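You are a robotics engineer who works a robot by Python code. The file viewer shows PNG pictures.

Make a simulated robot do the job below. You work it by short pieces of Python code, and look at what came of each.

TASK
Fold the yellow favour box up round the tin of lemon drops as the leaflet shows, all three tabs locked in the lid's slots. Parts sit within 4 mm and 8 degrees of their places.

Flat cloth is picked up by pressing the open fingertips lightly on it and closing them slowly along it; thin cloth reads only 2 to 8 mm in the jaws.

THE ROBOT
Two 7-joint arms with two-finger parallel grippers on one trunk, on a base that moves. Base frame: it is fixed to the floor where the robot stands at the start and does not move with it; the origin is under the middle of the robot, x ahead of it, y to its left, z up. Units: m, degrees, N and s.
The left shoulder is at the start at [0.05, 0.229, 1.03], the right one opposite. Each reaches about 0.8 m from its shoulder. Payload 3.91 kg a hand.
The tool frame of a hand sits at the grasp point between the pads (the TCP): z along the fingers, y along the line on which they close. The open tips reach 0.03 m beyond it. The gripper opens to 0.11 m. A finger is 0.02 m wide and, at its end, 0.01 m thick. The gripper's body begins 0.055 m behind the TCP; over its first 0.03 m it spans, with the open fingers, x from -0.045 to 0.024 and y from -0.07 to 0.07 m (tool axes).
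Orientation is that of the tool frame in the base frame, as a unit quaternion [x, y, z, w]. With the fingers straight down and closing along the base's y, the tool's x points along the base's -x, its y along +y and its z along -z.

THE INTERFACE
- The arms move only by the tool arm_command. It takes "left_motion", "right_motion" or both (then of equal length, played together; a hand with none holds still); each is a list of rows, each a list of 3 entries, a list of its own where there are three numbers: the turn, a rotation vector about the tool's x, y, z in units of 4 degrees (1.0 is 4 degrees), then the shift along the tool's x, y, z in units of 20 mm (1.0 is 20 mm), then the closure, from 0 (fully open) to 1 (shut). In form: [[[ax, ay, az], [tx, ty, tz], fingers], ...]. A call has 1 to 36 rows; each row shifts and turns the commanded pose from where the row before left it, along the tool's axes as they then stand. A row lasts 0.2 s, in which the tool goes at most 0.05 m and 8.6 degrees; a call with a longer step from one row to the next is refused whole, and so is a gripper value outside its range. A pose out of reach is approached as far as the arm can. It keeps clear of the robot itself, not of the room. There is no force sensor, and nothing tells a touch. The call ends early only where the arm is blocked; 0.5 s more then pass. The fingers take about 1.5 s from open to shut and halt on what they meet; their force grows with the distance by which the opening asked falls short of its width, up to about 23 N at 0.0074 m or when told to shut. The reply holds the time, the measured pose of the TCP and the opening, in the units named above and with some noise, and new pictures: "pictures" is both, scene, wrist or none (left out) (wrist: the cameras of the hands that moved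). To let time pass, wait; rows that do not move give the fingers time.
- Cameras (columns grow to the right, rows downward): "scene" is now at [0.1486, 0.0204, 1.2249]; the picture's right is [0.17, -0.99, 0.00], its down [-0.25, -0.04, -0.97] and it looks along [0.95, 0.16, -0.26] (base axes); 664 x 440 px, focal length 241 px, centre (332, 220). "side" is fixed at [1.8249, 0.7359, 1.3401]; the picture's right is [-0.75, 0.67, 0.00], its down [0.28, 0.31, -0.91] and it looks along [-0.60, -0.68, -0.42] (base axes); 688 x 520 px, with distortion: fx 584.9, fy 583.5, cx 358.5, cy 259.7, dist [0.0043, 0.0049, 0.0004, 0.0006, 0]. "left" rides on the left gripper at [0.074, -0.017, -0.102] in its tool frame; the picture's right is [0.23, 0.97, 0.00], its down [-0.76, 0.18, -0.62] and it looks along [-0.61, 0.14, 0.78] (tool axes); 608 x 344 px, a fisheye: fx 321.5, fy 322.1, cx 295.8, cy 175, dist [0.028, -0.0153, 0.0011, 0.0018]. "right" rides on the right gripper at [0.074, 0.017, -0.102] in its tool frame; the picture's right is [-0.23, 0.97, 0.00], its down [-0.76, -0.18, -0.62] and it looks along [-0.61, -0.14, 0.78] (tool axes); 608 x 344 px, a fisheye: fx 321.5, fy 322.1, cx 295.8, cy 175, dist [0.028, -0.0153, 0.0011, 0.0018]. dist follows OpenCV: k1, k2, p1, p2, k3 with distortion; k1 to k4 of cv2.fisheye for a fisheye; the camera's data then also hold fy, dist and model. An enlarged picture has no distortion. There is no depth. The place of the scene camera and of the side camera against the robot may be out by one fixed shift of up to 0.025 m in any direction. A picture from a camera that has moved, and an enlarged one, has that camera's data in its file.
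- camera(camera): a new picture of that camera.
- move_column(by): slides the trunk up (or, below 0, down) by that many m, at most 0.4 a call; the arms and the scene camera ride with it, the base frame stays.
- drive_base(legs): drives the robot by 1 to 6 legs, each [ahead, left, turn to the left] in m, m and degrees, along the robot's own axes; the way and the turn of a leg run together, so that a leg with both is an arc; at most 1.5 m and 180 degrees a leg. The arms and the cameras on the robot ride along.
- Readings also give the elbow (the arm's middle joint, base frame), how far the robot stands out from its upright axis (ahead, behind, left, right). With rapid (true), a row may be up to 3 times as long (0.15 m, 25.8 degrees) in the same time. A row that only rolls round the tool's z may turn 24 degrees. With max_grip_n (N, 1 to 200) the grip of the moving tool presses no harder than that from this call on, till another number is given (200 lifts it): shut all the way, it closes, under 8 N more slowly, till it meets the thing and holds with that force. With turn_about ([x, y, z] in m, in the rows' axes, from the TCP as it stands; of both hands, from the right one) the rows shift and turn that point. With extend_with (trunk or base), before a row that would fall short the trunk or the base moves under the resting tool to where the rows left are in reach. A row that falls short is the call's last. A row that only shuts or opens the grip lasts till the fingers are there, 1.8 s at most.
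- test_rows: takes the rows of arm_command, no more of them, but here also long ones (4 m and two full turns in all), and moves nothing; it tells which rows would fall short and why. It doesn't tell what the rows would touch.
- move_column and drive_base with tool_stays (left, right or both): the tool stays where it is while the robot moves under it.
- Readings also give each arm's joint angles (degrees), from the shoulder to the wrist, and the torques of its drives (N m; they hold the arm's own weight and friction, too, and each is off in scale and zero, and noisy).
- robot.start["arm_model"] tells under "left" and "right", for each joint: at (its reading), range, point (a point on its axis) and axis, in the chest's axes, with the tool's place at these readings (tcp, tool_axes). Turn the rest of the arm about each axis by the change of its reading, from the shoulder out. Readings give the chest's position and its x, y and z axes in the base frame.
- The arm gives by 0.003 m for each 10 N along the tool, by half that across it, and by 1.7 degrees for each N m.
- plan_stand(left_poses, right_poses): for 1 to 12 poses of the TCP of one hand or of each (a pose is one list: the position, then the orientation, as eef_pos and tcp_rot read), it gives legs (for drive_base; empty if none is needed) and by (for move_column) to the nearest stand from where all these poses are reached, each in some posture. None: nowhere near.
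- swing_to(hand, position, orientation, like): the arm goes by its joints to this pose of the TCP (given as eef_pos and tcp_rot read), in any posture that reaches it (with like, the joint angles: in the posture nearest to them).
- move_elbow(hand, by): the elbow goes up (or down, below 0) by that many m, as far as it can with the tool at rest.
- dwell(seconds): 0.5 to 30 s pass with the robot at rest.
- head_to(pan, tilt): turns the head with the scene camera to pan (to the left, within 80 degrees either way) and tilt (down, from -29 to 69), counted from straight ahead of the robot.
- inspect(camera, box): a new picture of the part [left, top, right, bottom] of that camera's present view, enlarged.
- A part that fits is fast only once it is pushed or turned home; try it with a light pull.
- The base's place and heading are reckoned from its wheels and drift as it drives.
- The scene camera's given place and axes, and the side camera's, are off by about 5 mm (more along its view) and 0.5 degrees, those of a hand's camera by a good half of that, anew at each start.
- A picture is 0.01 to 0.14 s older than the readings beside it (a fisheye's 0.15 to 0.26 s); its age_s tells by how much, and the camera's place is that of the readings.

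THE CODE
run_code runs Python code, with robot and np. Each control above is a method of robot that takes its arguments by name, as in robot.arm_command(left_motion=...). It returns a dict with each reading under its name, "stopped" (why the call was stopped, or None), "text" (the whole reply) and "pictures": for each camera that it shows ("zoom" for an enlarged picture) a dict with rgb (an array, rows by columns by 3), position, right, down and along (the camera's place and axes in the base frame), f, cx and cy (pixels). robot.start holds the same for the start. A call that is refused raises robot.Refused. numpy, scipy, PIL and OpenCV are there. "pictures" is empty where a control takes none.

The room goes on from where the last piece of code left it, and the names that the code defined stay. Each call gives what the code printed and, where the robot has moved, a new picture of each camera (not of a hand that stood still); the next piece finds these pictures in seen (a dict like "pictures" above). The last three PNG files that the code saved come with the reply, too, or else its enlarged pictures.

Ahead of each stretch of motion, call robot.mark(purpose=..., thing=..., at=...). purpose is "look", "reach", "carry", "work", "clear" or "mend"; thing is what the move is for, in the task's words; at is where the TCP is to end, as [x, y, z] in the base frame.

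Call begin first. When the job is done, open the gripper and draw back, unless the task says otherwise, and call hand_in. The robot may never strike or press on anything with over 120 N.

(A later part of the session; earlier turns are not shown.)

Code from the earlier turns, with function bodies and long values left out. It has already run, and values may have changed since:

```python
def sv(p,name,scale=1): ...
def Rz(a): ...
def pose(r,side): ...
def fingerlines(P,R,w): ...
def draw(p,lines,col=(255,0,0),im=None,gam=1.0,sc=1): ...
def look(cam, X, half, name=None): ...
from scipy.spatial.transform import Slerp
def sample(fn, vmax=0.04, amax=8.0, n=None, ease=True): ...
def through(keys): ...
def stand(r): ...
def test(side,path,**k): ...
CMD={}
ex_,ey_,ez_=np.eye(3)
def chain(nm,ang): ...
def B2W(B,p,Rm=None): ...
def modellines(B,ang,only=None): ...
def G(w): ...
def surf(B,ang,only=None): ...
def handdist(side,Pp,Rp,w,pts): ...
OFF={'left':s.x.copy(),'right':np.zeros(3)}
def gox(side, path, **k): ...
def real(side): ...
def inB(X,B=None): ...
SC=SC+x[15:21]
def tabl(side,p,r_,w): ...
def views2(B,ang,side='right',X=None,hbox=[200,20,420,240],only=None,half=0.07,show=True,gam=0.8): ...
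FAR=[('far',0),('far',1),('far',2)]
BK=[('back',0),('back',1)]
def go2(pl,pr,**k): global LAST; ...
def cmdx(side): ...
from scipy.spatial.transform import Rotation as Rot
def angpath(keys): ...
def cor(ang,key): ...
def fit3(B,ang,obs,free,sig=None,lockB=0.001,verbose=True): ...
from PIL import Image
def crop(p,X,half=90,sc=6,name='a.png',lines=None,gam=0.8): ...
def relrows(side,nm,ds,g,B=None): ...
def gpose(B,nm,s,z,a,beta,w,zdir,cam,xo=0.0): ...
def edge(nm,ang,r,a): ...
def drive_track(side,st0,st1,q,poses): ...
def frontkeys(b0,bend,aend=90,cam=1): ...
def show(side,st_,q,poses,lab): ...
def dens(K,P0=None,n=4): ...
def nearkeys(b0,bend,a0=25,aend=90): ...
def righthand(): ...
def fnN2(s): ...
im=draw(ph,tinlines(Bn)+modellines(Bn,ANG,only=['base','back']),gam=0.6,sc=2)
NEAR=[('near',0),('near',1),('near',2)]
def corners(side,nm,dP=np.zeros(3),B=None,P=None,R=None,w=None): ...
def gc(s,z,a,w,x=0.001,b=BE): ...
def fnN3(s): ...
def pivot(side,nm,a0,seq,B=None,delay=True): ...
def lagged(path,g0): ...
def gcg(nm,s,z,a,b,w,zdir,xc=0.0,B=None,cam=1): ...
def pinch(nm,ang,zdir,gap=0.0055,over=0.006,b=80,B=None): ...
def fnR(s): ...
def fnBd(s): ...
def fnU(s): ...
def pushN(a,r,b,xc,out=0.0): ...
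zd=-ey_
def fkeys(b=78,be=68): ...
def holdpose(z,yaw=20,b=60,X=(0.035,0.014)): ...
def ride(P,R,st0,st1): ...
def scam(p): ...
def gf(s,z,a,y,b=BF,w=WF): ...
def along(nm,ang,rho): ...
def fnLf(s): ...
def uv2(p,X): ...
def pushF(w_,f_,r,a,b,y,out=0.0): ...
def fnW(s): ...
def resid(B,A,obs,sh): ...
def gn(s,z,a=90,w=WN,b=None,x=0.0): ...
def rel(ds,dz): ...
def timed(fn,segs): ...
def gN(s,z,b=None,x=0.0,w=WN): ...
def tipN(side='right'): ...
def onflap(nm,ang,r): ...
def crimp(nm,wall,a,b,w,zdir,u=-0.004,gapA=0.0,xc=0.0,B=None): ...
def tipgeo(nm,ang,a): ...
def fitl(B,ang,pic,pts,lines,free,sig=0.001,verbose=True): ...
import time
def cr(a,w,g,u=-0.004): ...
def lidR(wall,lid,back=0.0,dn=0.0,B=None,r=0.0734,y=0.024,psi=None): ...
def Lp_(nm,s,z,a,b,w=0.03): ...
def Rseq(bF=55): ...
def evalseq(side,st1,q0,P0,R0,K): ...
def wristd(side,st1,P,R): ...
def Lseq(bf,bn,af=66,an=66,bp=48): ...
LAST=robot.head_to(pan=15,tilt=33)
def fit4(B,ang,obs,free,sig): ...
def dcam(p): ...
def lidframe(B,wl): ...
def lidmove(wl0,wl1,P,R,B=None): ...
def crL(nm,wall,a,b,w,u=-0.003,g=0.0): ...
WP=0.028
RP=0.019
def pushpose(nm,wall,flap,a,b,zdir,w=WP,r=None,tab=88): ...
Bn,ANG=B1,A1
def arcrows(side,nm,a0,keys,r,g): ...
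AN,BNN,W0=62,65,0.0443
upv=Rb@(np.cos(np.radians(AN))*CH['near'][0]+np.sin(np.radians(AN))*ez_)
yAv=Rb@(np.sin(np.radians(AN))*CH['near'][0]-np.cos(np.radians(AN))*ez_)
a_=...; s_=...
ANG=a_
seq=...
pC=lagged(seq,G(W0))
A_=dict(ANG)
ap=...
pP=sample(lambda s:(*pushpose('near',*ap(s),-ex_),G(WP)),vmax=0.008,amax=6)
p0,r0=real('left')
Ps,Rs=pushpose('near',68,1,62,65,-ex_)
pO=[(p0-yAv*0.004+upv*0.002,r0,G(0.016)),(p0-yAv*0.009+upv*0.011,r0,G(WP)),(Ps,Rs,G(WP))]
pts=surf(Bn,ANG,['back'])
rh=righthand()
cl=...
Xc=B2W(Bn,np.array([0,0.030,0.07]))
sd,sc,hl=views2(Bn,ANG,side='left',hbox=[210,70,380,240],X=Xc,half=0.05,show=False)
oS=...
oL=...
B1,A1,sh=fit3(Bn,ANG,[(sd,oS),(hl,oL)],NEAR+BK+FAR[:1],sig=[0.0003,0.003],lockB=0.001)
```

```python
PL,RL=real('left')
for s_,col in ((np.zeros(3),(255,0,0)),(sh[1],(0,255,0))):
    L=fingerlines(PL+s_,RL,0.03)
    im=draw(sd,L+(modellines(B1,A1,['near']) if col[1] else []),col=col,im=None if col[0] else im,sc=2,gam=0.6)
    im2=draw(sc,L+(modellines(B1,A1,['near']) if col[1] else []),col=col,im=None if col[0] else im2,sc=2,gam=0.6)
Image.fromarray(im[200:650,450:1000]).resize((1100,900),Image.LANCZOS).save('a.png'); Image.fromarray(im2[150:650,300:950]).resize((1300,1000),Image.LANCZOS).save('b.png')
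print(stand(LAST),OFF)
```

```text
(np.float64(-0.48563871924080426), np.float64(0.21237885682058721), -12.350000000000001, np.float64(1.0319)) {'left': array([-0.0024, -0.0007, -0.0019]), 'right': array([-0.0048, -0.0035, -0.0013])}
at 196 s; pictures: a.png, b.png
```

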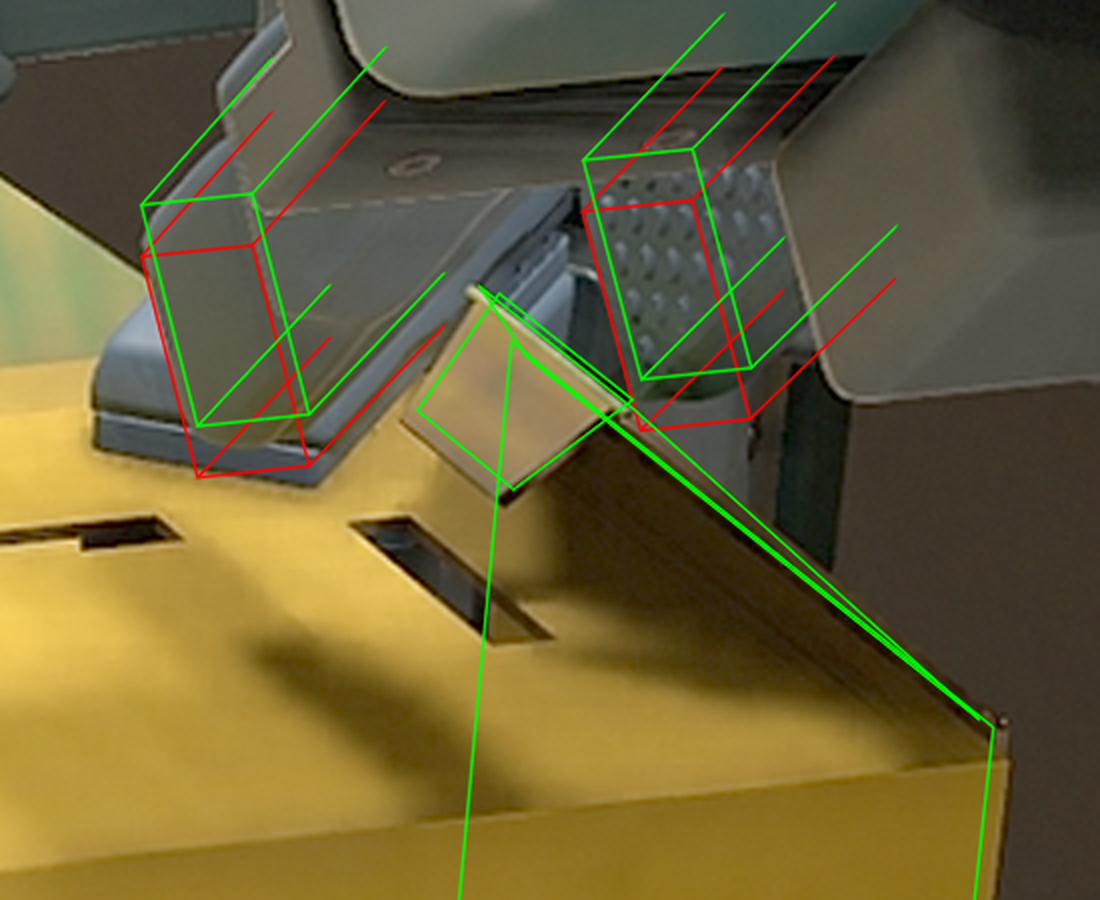

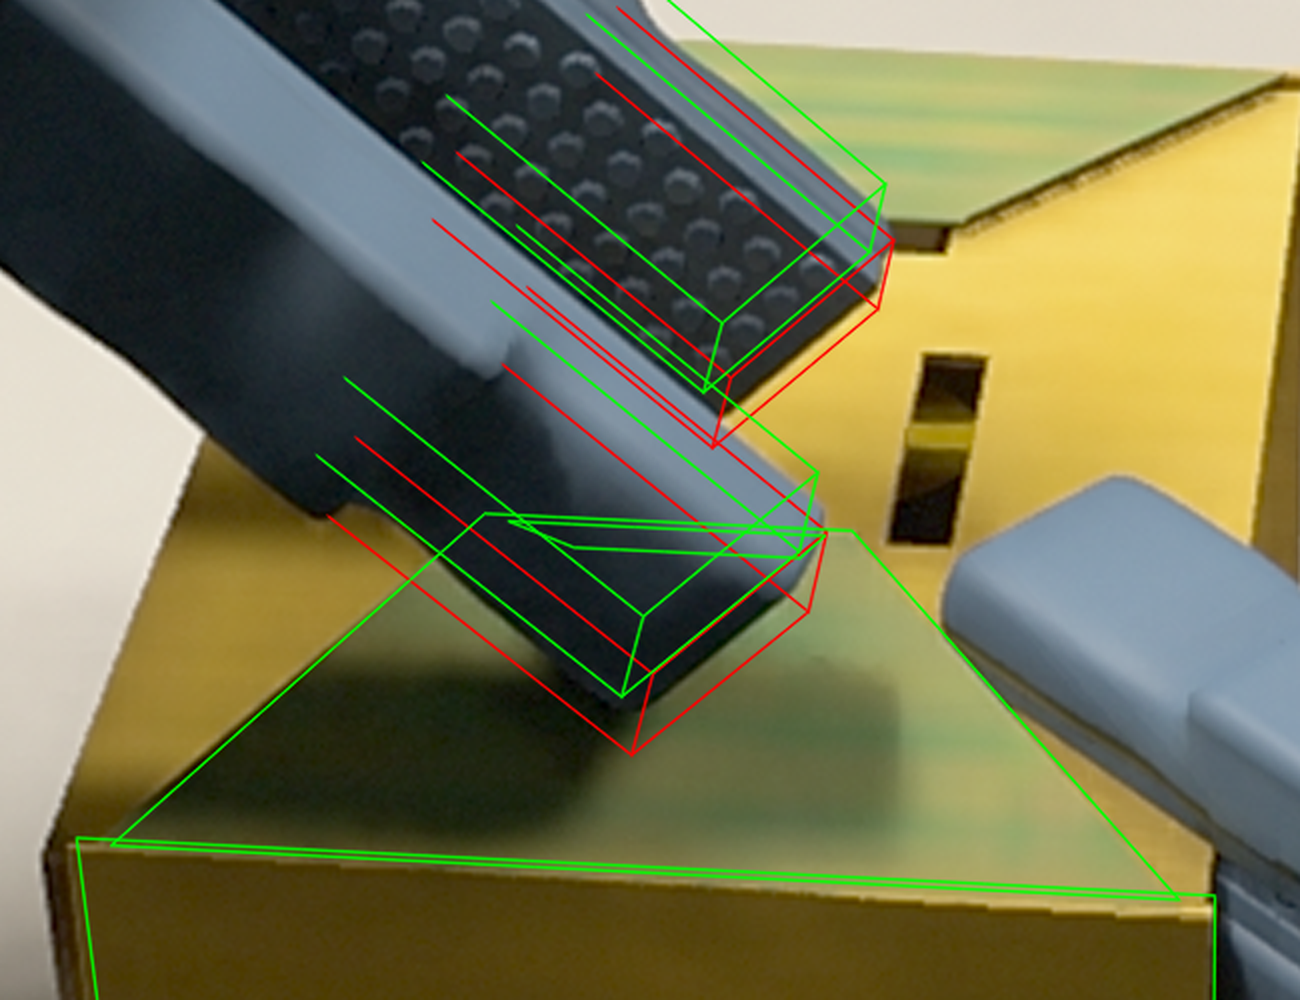

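```python
Bn=0.5*(Bn+B1); Rb=Rz(Bn[3]); ANG['back']=[89.4,90.6]; OFF['left']=OFF['left']+0.5*sh[1]
pG=arcrows('left','near',[90.4,47,89.8],[(90.3,53,0),(90.1,61,0),(90,69,0),(90,77,0),(90,84,0),(90.1,89.5,0),(90.2,90,-1.2),(90.2,90,-2.1),(90.2,90,-2.1)],0.0185,G(WP))
t0=(LAST['left_joint torques'],LAST['right_joint torques'],real('right')[0])
robot.mark(purpose='work',thing='near side tab of the favour box (press it home in its slot)',at=[float(x) for x in pG[-1][0]-OFF['left']])
gox('left',pG)
print(t0[:2],LAST['left_joint torques'],LAST['right_joint torques'],((real('right')[0]-t0[2])*1000).round(1),corners('left','near'))
ANG['near']=[90.3,90,89.8]
sd,sc,hl=views2(Bn,ANG,side='left',hbox=[210,70,380,240],X=Xc,half=0.05,show=False)
crop(sd,B2W(Bn,np.array([0.008,0.036,0.066])),half=55,sc=10,name='b.png',gam=0.55)
```

```text
left rows 9 stopped None t 198.3 P [0.9445 0.1141 0.9454] err mm [ 1.8 -0.8  3.5] deg [ 0.1 -0.1  0. ] w 0.0285 q [121.9, 53.3, -124.3, 100.3, -34.2, 48.5, -58.6]
([10.27, -3.97, 5.98, -1.97, 0.27, -0.62, -0.2], [8.85, -0.03, 7.02, 4.4, -0.35, 0.49, -0.08]) [8.48, -3.61, 4.3, -1.47, -0.16, 0.05, -0.24] [9.04, -0.35, 7.11, 4.49, -0.4, 0.61, -0.08] [0. 0. 0.] [array([ 0.3, 39.9, 68.8]), array([ 0.1, 11.4, 68.6])]
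origin 304 196
at 198 s; pictures: scene, left, side, a.png, c.png, b.png
```

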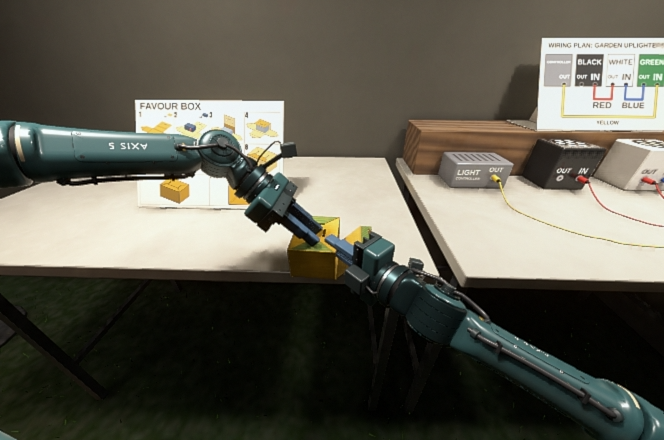

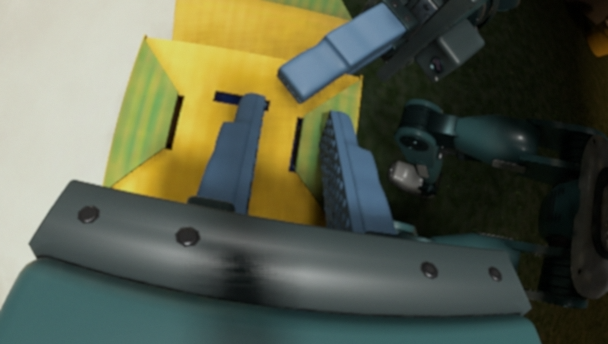

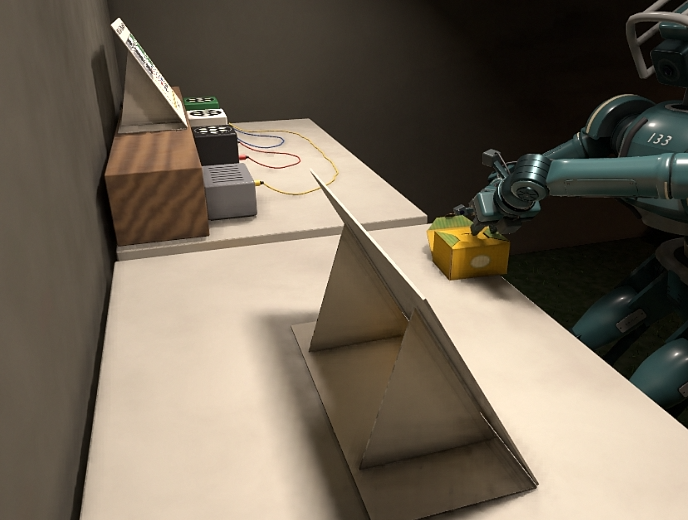

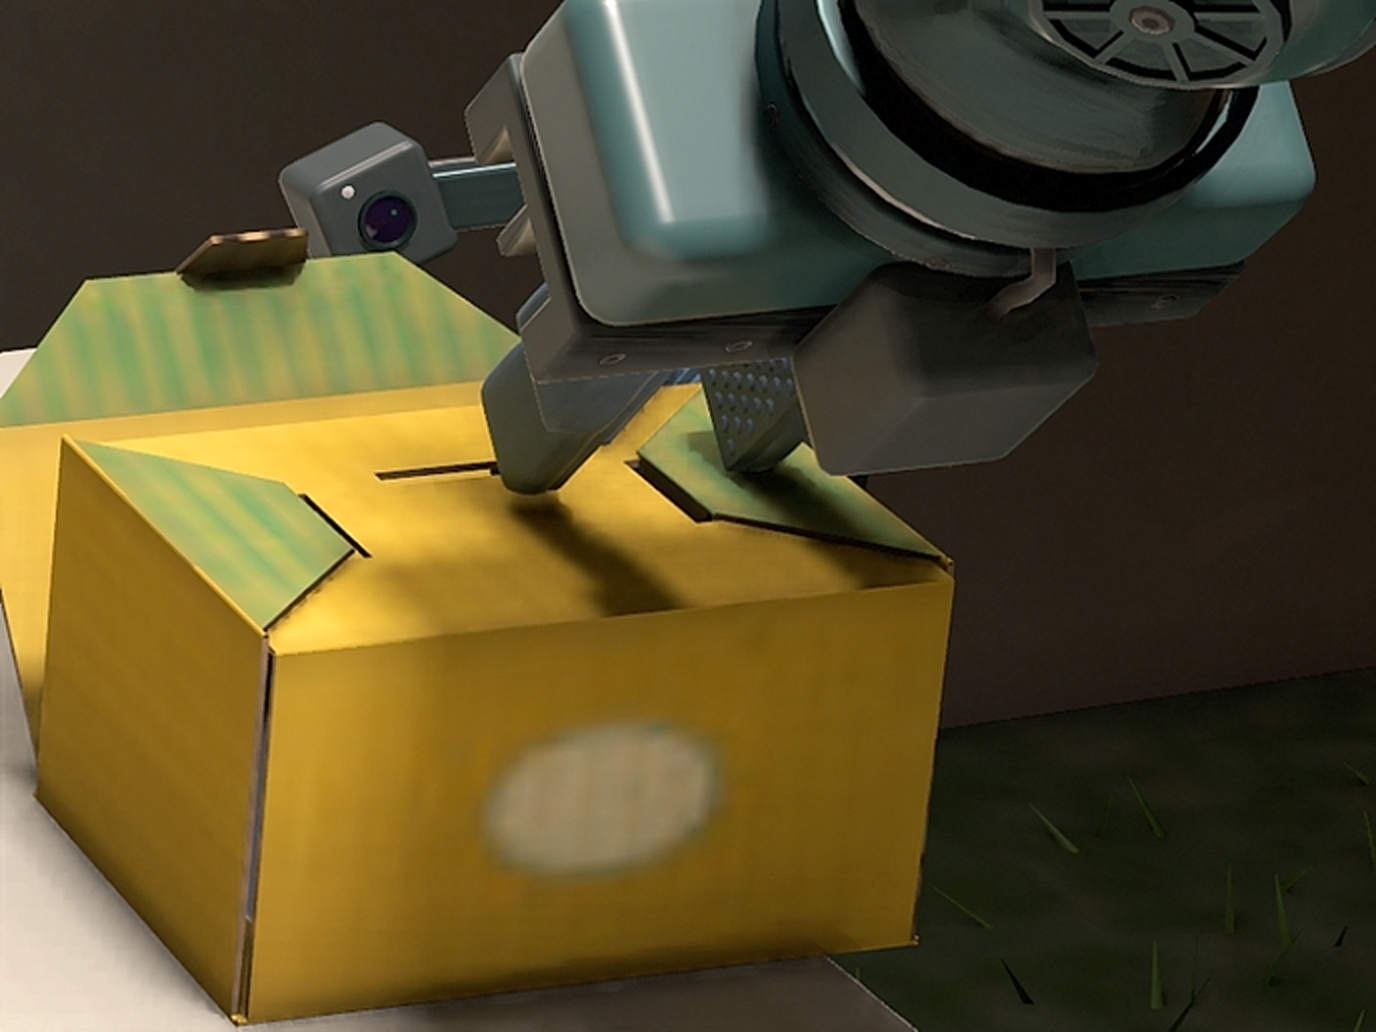

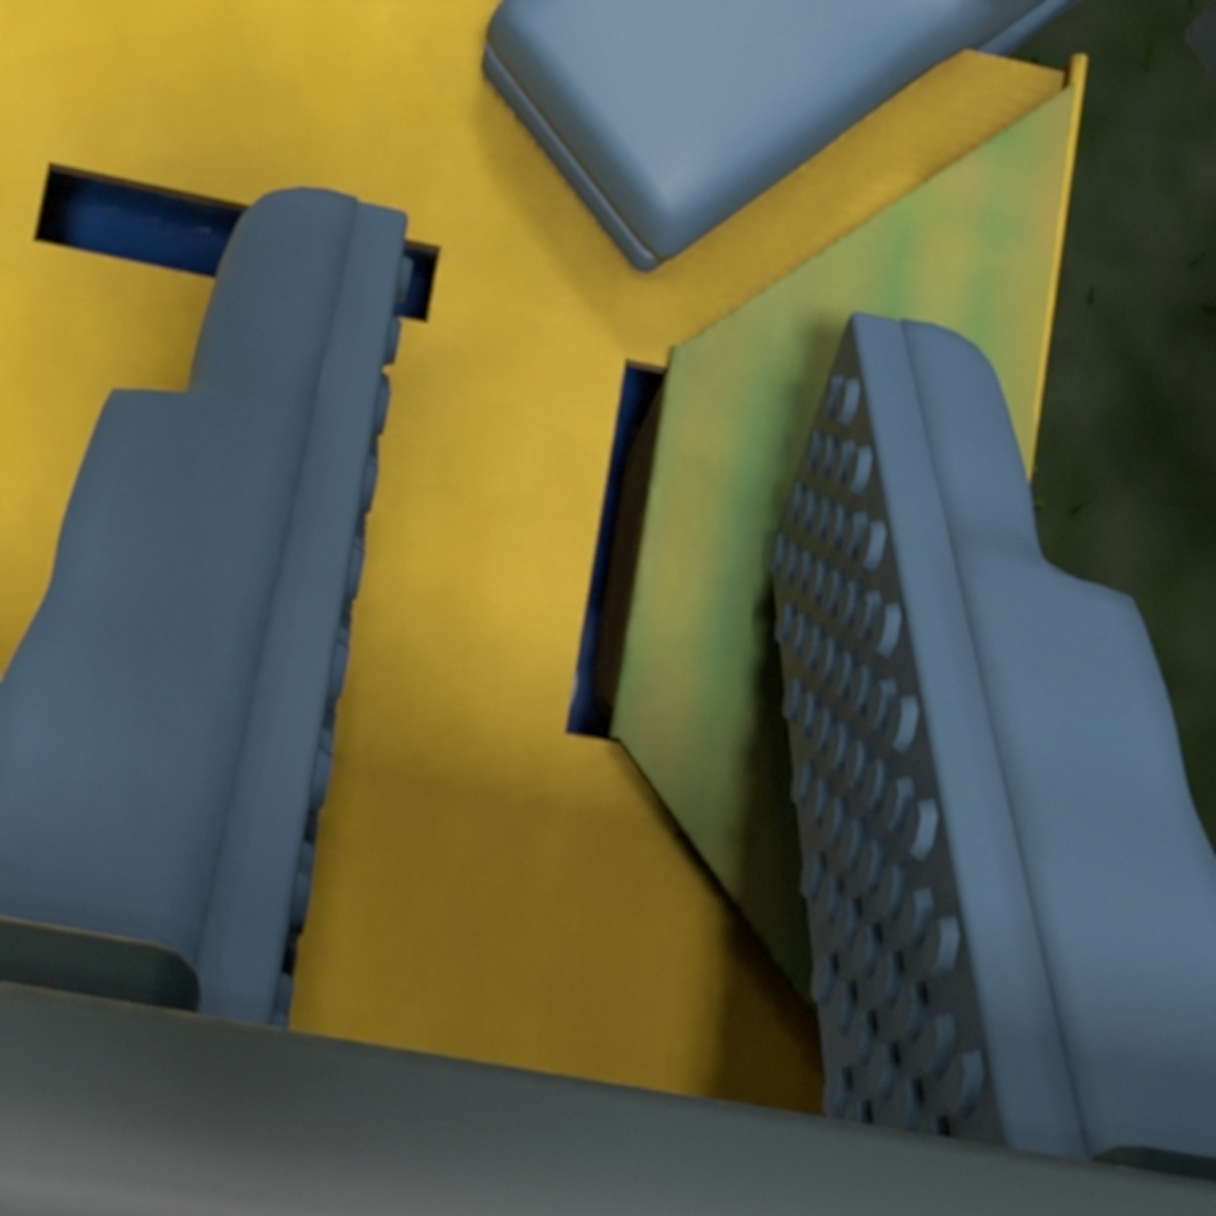

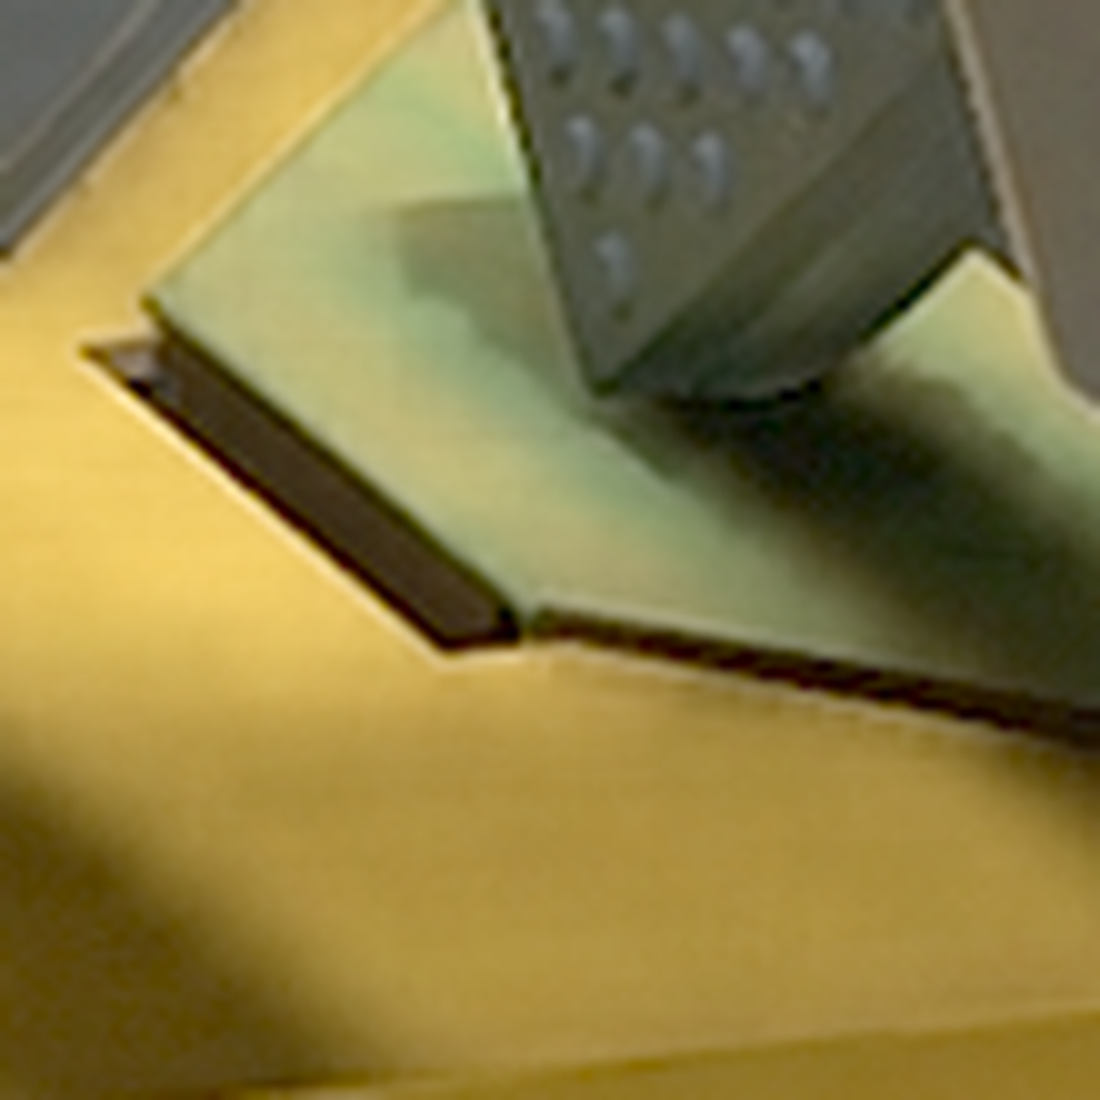

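```python
sdP=sd
def backstop(gap,b=72,z=0.057,y=0.0):
    b=np.radians(b); zt=np.array([-np.sin(b),0,-np.cos(b)]); xt=np.array([-np.cos(b),0,np.sin(b)])
    R_=np.column_stack([xt,np.cross(zt,xt),zt]); return B2W(Bn,np.array([0.0464+gap,y,z])-0.01*xt-0.03*zt,R_)
PL,RL=real('left'); WB=0.06
Pe,Re=backstop(0.006); sl=Slerp([0,1],Rot.from_matrix([RL,Re]))
keys=[(0,PL,RL,G(WP)),(0.16,PL+Rb@np.array([0.003,0,0.015]),RL,G(WP)),(0.60,B2W(Bn,np.array([0.080,0.008,0.103])),sl(0.55).as_matrix(),G(WB)),(0.82,Pe+Rb@np.array([0.008,0,0.018]),sl(0.95).as_matrix(),G(WB)),(1,Pe,Re,G(WB))]
pl=sample(through(keys),vmax=0.02,amax=7)
pl=[(p,r_,G(WP) if i<1 else G(0.044) if i<2 else G(WB)) for i,(p,r_,g) in enumerate(pl)]
ptsA=surf(Bn,ANG); rh=righthand()
cl=[(min(handdist('left',p,r_,0.11*(1-g),ptsA).values()),min(handdist('left',p,r_,0.11*(1-g),rh).values()),tabl('left',p,r_,WB)) for p,r_,g in pl]; print(cl); print([inB(p)[0].tolist() for p,r_,g in pl])
Q=show('left',stand(LAST),LAST['left_joint angles'],[(p-OFF['left'],r_) for p,r_,g in pl],'L')
test('left',[(p-OFF['left'],r_,g) for p,r_,g in pl])
```

```text
[(11.9, 21.9, 79.5), (17.4, 36.8, 85.2), (16.2, 51.6, 84.5), (16.2, 65.5, 82.9), (19.7, 77.9, 78.7), (18.3, 82.5, 63.8), (12.0, 81.2, 40.8), (7.1, 75.6, 32.3)]
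[[15.6, 25.4, 106.5], [29.6, 23.1, 111.0], [48.5, 18.4, 109.2], [67.1, 13.0, 106.6], [82.9, 6.3, 100.4], [90.6, 1.0, 83.3], [89.7, -0.4, 64.6], [84.0, -0.0, 56.8]]
L margin [47, 76, 23, 44, 130, 59, 75] min|j6| 50.0 maxstep 9.0 fore 68.0 end [98, 65, -113, 90, -8, 54, -97]
every row is in reach
at 198 s; pictures: scene, side
```

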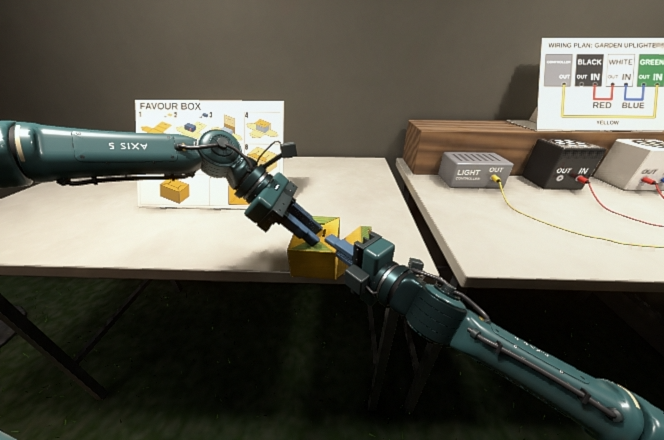

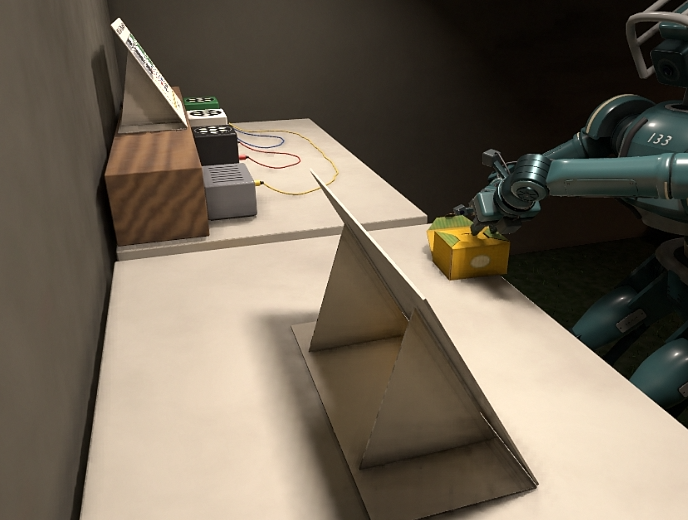

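```python
p_m,r_m=pose(LAST,'left')
robot.mark(purpose='reach',thing='back wall of the favour box (backstop for the front flap)',at=[float(x) for x in Pe-OFF['left']])
gox('left',pl,start=(p_m-np.array([0.0007,-0.001,0.0025]),r_m))
sd,sc,hl=views2(Bn,ANG,side='left',hbox=[150,0,450,240],X=Xc,half=0.05,show=True)
crop(sd,B2W(Bn,np.array([0.008,0.036,0.066])),half=55,sc=10,name='a.png',gam=0.55)
sc=scam(look('scene',B2W(Bn,np.array([0.01,0,0.06]))-SC[:3],0.09)); sv(draw(sc,fingerlines(*real('left'),WB+0.0014),sc=2,gam=0.8),'b.png')
```

```text
left rows 8 stopped None t 200.4 P [0.9986 0.1638 0.9063] err mm [ 0.3 -0.7  0.9] deg [-0.1 -0.2  0.1] w 0.0596 q [96.3, 66.1, -110.6, 90.2, -9.1, 54.0, -95.8]
origin 304 196
at 200 s; pictures: scene, left, side, c.png, a.png, b.png
```

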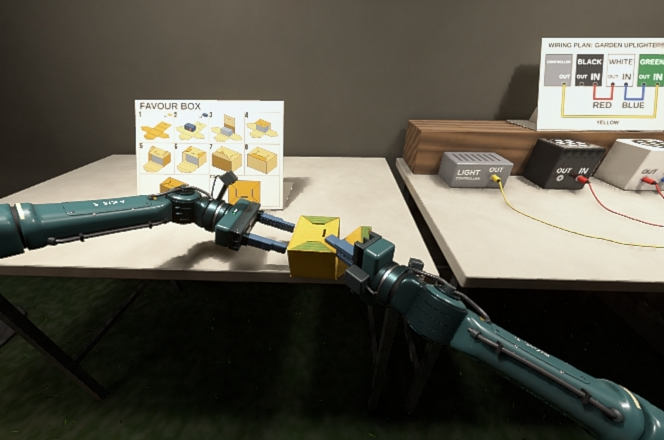

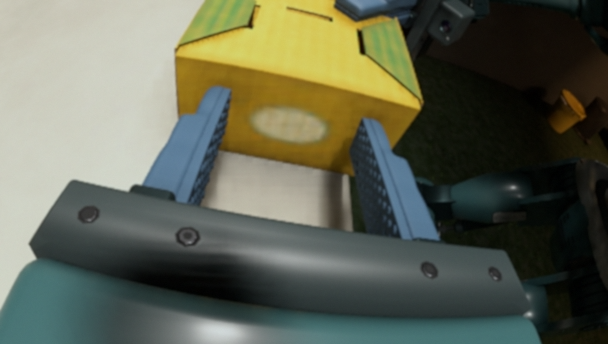

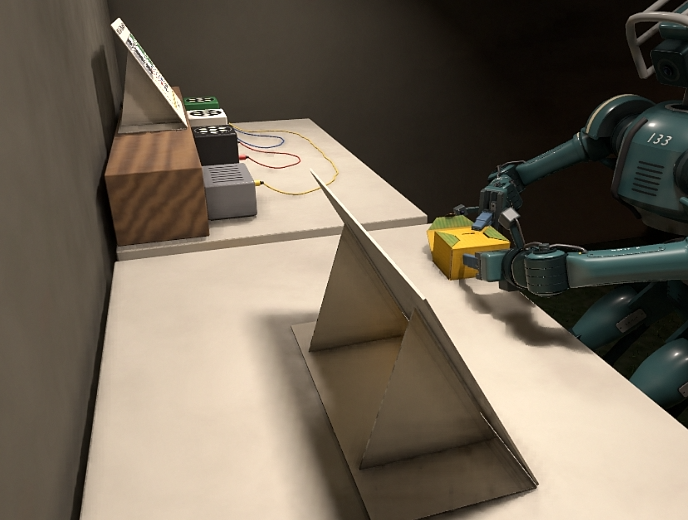

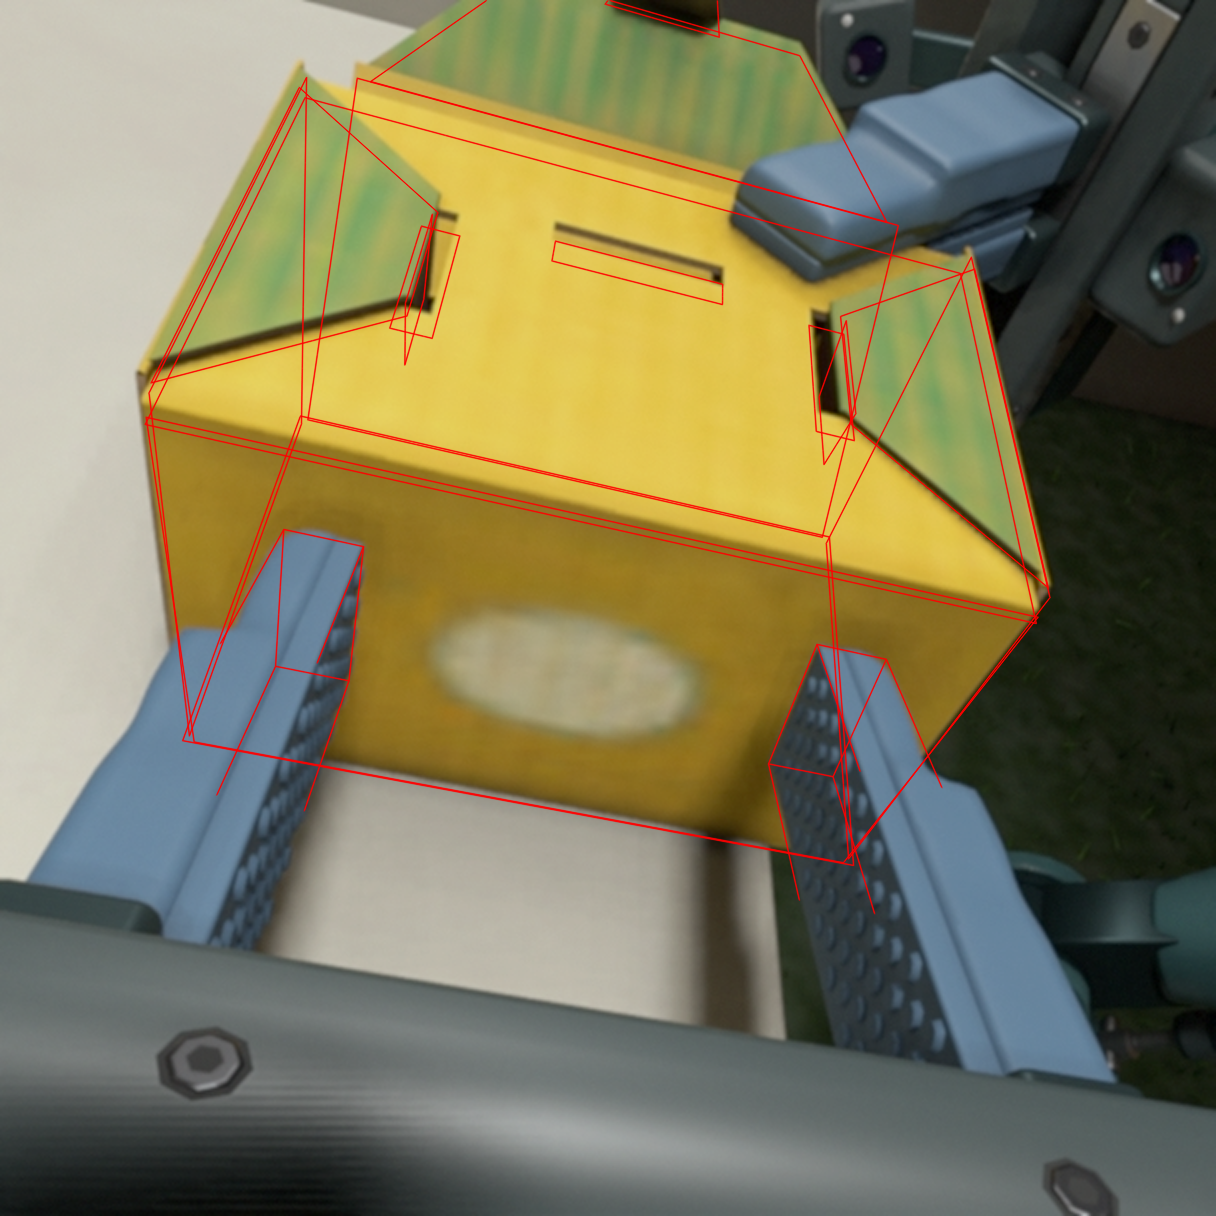

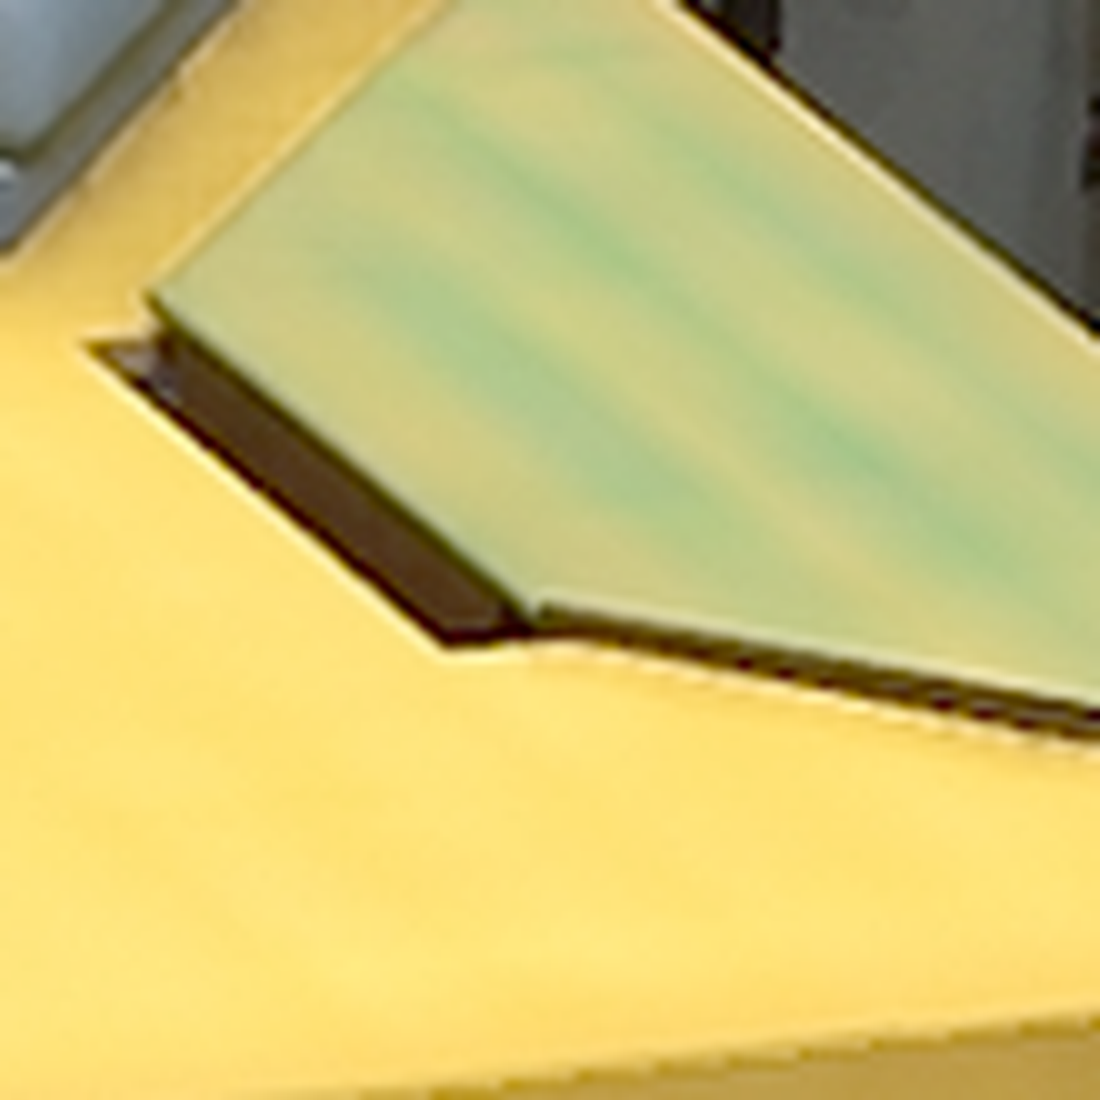

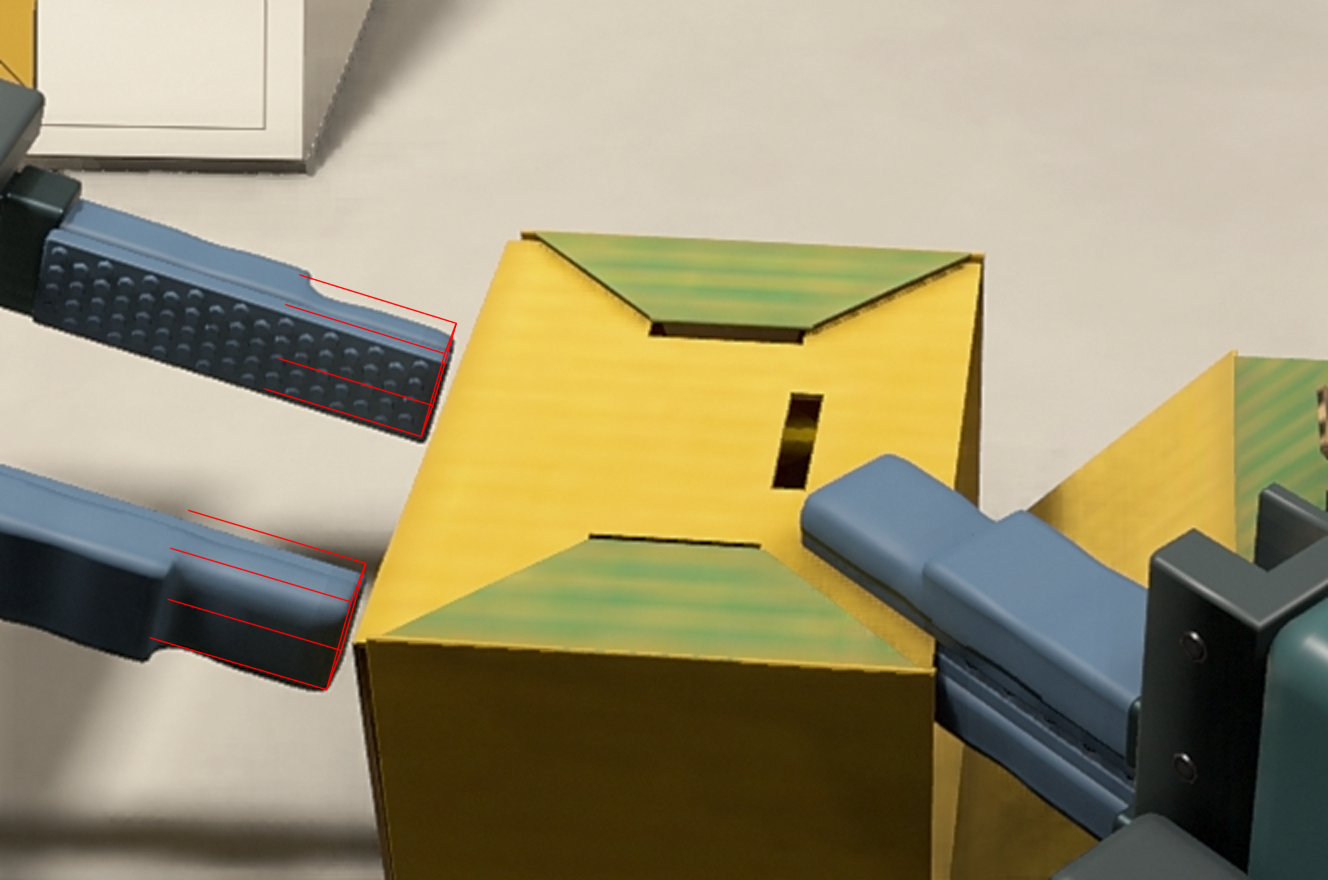

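```python
a_,s_=fitl(Bn,ANG,hl,{('back1',3,'o'):(141,398),('back1',0,'o'):(1039,606),('far0',2,'m'):(300,64),('near0',1,'m'):(970,249),('sF',1):(556,222),('sF',2):(724,268),('sf',1):(459,215),('sn',1):(811,309),('sn',0):(820,411),('sf',0):(432,312),('front0',1):(357,63)},[(('back0',0,'o'),('back0',3,'o'),[(340,757),(700,826)])],[],sig=0.003)
PL,RL=real('left'); print('left top corners',inB(np.array([PL+s_+RL@np.array([0.01,k*0.033,0.03]) for k in (1,-1)])))
dOL=s_
PR,RR=real('right'); print(inB(PR+RR[:,2]*0.03))
BFR=52
ap=angpath([(0,47,-2.5,42),(0.2,61,3,57),(0.42,77,7,75),(0.6,88,9,86),(0.72,89.3,22,90),(0.88,89.5,42,90),(1,89.5,54,90)])
def frontpush(s,g=0.0):
    w_,f_,a_=ap(s); s0,z0=edge('front',[w_,f_,87],RP,a_); ar=np.radians(a_)
    return gcg('front',s0+g*np.sin(ar),z0-g*np.cos(ar),a_,BFR,WP,zd,0.0)
Pe,Re=frontpush(0,0.005); sl=Slerp([0,1],Rot.from_matrix([RR,Re]))
WR=0.0095
keys=[(0,PR+ez_*0.0008,RR,G(WR)),(0.22,PR-RR[:,2]*0.034+ez_*0.002,RR,G(WR)),(0.42,B2W(Bn,np.array([-0.100,0.088,0.090])),sl(0.25).as_matrix(),G(WR)),(0.72,Pe-Re[:,2]*0.050,sl(0.92).as_matrix(),G(WP)),(1,Pe,Re,G(WP))]
pr=sample(through(keys),vmax=0.014,amax=7)
pr=[(p,r_,G(WR) if i<4 else G(WP)) for i,(p,r_,g) in enumerate(pr)]
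ptb=surf(Bn,ANG,['back','near','far']); ptf=surf(Bn,ANG,['front'])
for p,r_,g in pr: print(inB(p)[0],handdist('right',p,r_,0.11*(1-g),ptf),min(handdist('right',p,r_,0.11*(1-g),ptb).values()),tabl('right',p,r_,0.11*(1-g)))
pP=sample(lambda s:(*frontpush(s),G(WP)),vmax=0.008,amax=6)
print([min(handdist('right',p,r_,WP,ptb).values()) for p,r_,g in pP])
Q=show('right',stand(LAST),LAST['right_joint angles'],[(p-OFF['right'],r_) for p,r_,g in pr+pP],'R'); print(Q[::3].round().astype(int))
test('right',[(p-OFF['right'],r_,g) for p,r_,g in pr+pP])
```

```text
{} res [ 1.1  0.2 -0.1 -2.4  0.9  0.2  1.3 -1.1 -0.2 -0.7 -0.3 -1.8  0.2 -0.2 -0.5 -1.8 -1.2 -0.5 -0.1  1.7 -0.3  2.8  2.9  2. ] shift(box) [ 2.   0.5 -0.8]
left top corners [[ 53.8  32.9  56.9]
 [ 53.9 -33.1  57.2]]
[[-30.   24.3  63.8]]
[-57.1  49.   64.8] {'body': 22.9, 'cam': 66.9, 'f+': 1.4, 'f-': 21.8} 4.5 29.1
[-67.   58.1  65.2] {'body': 36.4, 'cam': 80.2, 'f+': 1.7, 'f-': 22.2} 4.1 51.6
[-77.   67.2  66. ] {'body': 49.8, 'cam': 93.5, 'f+': 2.2, 'f-': 22.9} 6.3 52.4
[-85.3  76.1  71.3] {'body': 63.2, 'cam': 106.4, 'f+': 5.0, 'f-': 28.2} 13.6 99
[-92.2  83.9  79.7] {'body': 75.2, 'cam': 118.3, 'f+': 8.2, 'f-': 44.0} 24.1 99
[-99.8  88.1  89.7] {'body': 86.3, 'cam': 129.7, 'f+': 14.7, 'f-': 50.3} 34.0 99
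[-108.5   83.1   95.2] {'body': 92.7, 'cam': 138.2, 'f+': 15.2, 'f-': 49.0} 43.4 99
[-119.3   76.2   99.4] {'body': 97.8, 'cam': 147.4, 'f+': 17.5, 'f-': 45.8} 55.9 99
[-130.    68.8  102.8] {'body': 101.6, 'cam': 156.5, 'f+': 20.2, 'f-': 43.4} 66.3 77.4
[-139.5   60.9  105.5] {'body': 102.7, 'cam': 164.6, 'f+': 23.1, 'f-': 38.7} 75.6 72.1
[-140.3   54.1  105.8] {'body': 98.8, 'cam': 164.3, 'f+': 21.9, 'f-': 34.1} 75.2 71.8
[-134.3   43.   101.2] {'body': 85.7, 'cam': 153.7, 'f+': 13.6, 'f-': 26.0} 67.3 67.1
[-128.3   32.4   95.4] {'body': 72.6, 'cam': 142.9, 'f+': 6.3, 'f-': 15.7} 58.8 61.3
[-122.    22.3   89.1] {'body': 59.4, 'cam': 131.9, 'f+': 3.8, 'f-': 12.4} 50.0 54.9
[-118.8   17.5   85.7] {'body': 52.8, 'cam': 126.5, 'f+': 4.3, 'f-': 11.9} 45.4 51.6
[42.8, 39.6, 36.7, 34.0, 31.5, 29.2, 27.6, 27.0, 26.5, 24.9, 22.5, 21.2, 20.2, 16.6, 13.9]
R margin [61, 19, 46, 18, 108, 39, 86] min|j6| 21.0 maxstep 7.0 fore 104.0 end [109, -4, -101, 92, 55, -76, -86]
[[  53   27  -70  111    3  -21  -35]
 [  54   35  -71  120    5  -25  -36]
 [  70   40  -79  126   16  -36  -42]
 [  85   41  -87  124   30  -44  -54]
 [  88   35  -90  118   32  -47  -58]
 [  89   30  -91  113   33  -49  -60]
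 [  97   23  -94  110   40  -57  -66]
 [ 102   15  -96  106   47  -64  -73]
 [ 107    7  -98  100   52  -71  -80]
 [ 109   -2 -100   93   56  -76  -86]]
every row is in reach
at 200 s; pictures: scene, side
```

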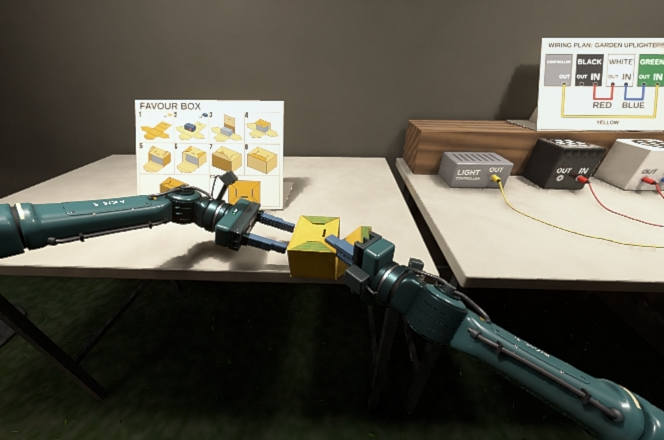

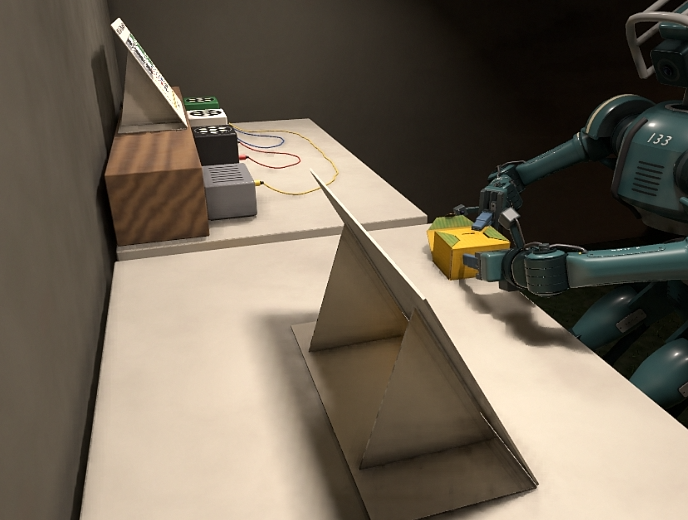

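```python
side_=-RR[:,0]*0.001
pc,rc=cmdx('right')
keys=[(0,pc,RR,G(WR)),(0.22,pc-RR[:,2]*0.034+side_+ez_*0.0008,RR,G(WR)),(0.42,B2W(Bn,np.array([-0.100,0.088,0.091])),sl(0.25).as_matrix(),G(WR)),(0.72,Pe-Re[:,2]*0.046,sl(0.92).as_matrix(),G(WP)),(1,Pe,Re,G(WP))]
pr=sample(through(keys),vmax=0.016,amax=7)
pr=[(p,r_,G(WR) if i<4 else G(WP)) for i,(p,r_,g) in enumerate(pr)]
robot.mark(purpose='clear',thing='lid of the favour box',at=[float(x) for x in pr[3][0]-OFF['right']])
LAST=robot.arm_command(right_motion=[[[0,0,0],[0,0,0],float(G(WR))]]); print(LAST['right_grip_width'],inB(real('right')[0]),inB(pc))
assert LAST['right_grip_width']>0.008
CMD['left']=pose(LAST,'left'); PL,RL=real('left')
pl=[(PL,RL,G(WB))]*5+[(PL-Rb@ex_*d_,RL,G(WB)) for d_ in (0.0015,0.004,0.0055)]
robot.mark(purpose='reach',thing='front flap of the favour box',at=[float(x) for x in Pe-OFF['right']])
go2(pl,pr)
Xc=B2W(Bn,np.array([-0.04,0,0.06]))
sd,sc,h=views2(Bn,ANG,side='right',hbox=[170,40,410,280],X=Xc,half=0.11,show=True)
```

```text
0.0094 [[-52.   44.5  63.9]] [[-51.8  44.3  65.2]]
stopped None
left [0.9958 0.1608 0.9049] err mm [-0.   2.  -1.5] w 0.0596 [96.3, 65.7, -110.5, 90.8, -9.2, 53.1, -95.4]
right [ 0.8944 -0.0061  0.9358] err mm [ 0.1 -0.3 -0.4] w 0.0285 [86.8, 31.5, -90.0, 113.5, 30.5, -47.0, -59.5]
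at 204 s; pictures: scene, right, left, side, a.png, b.png, c.png
```

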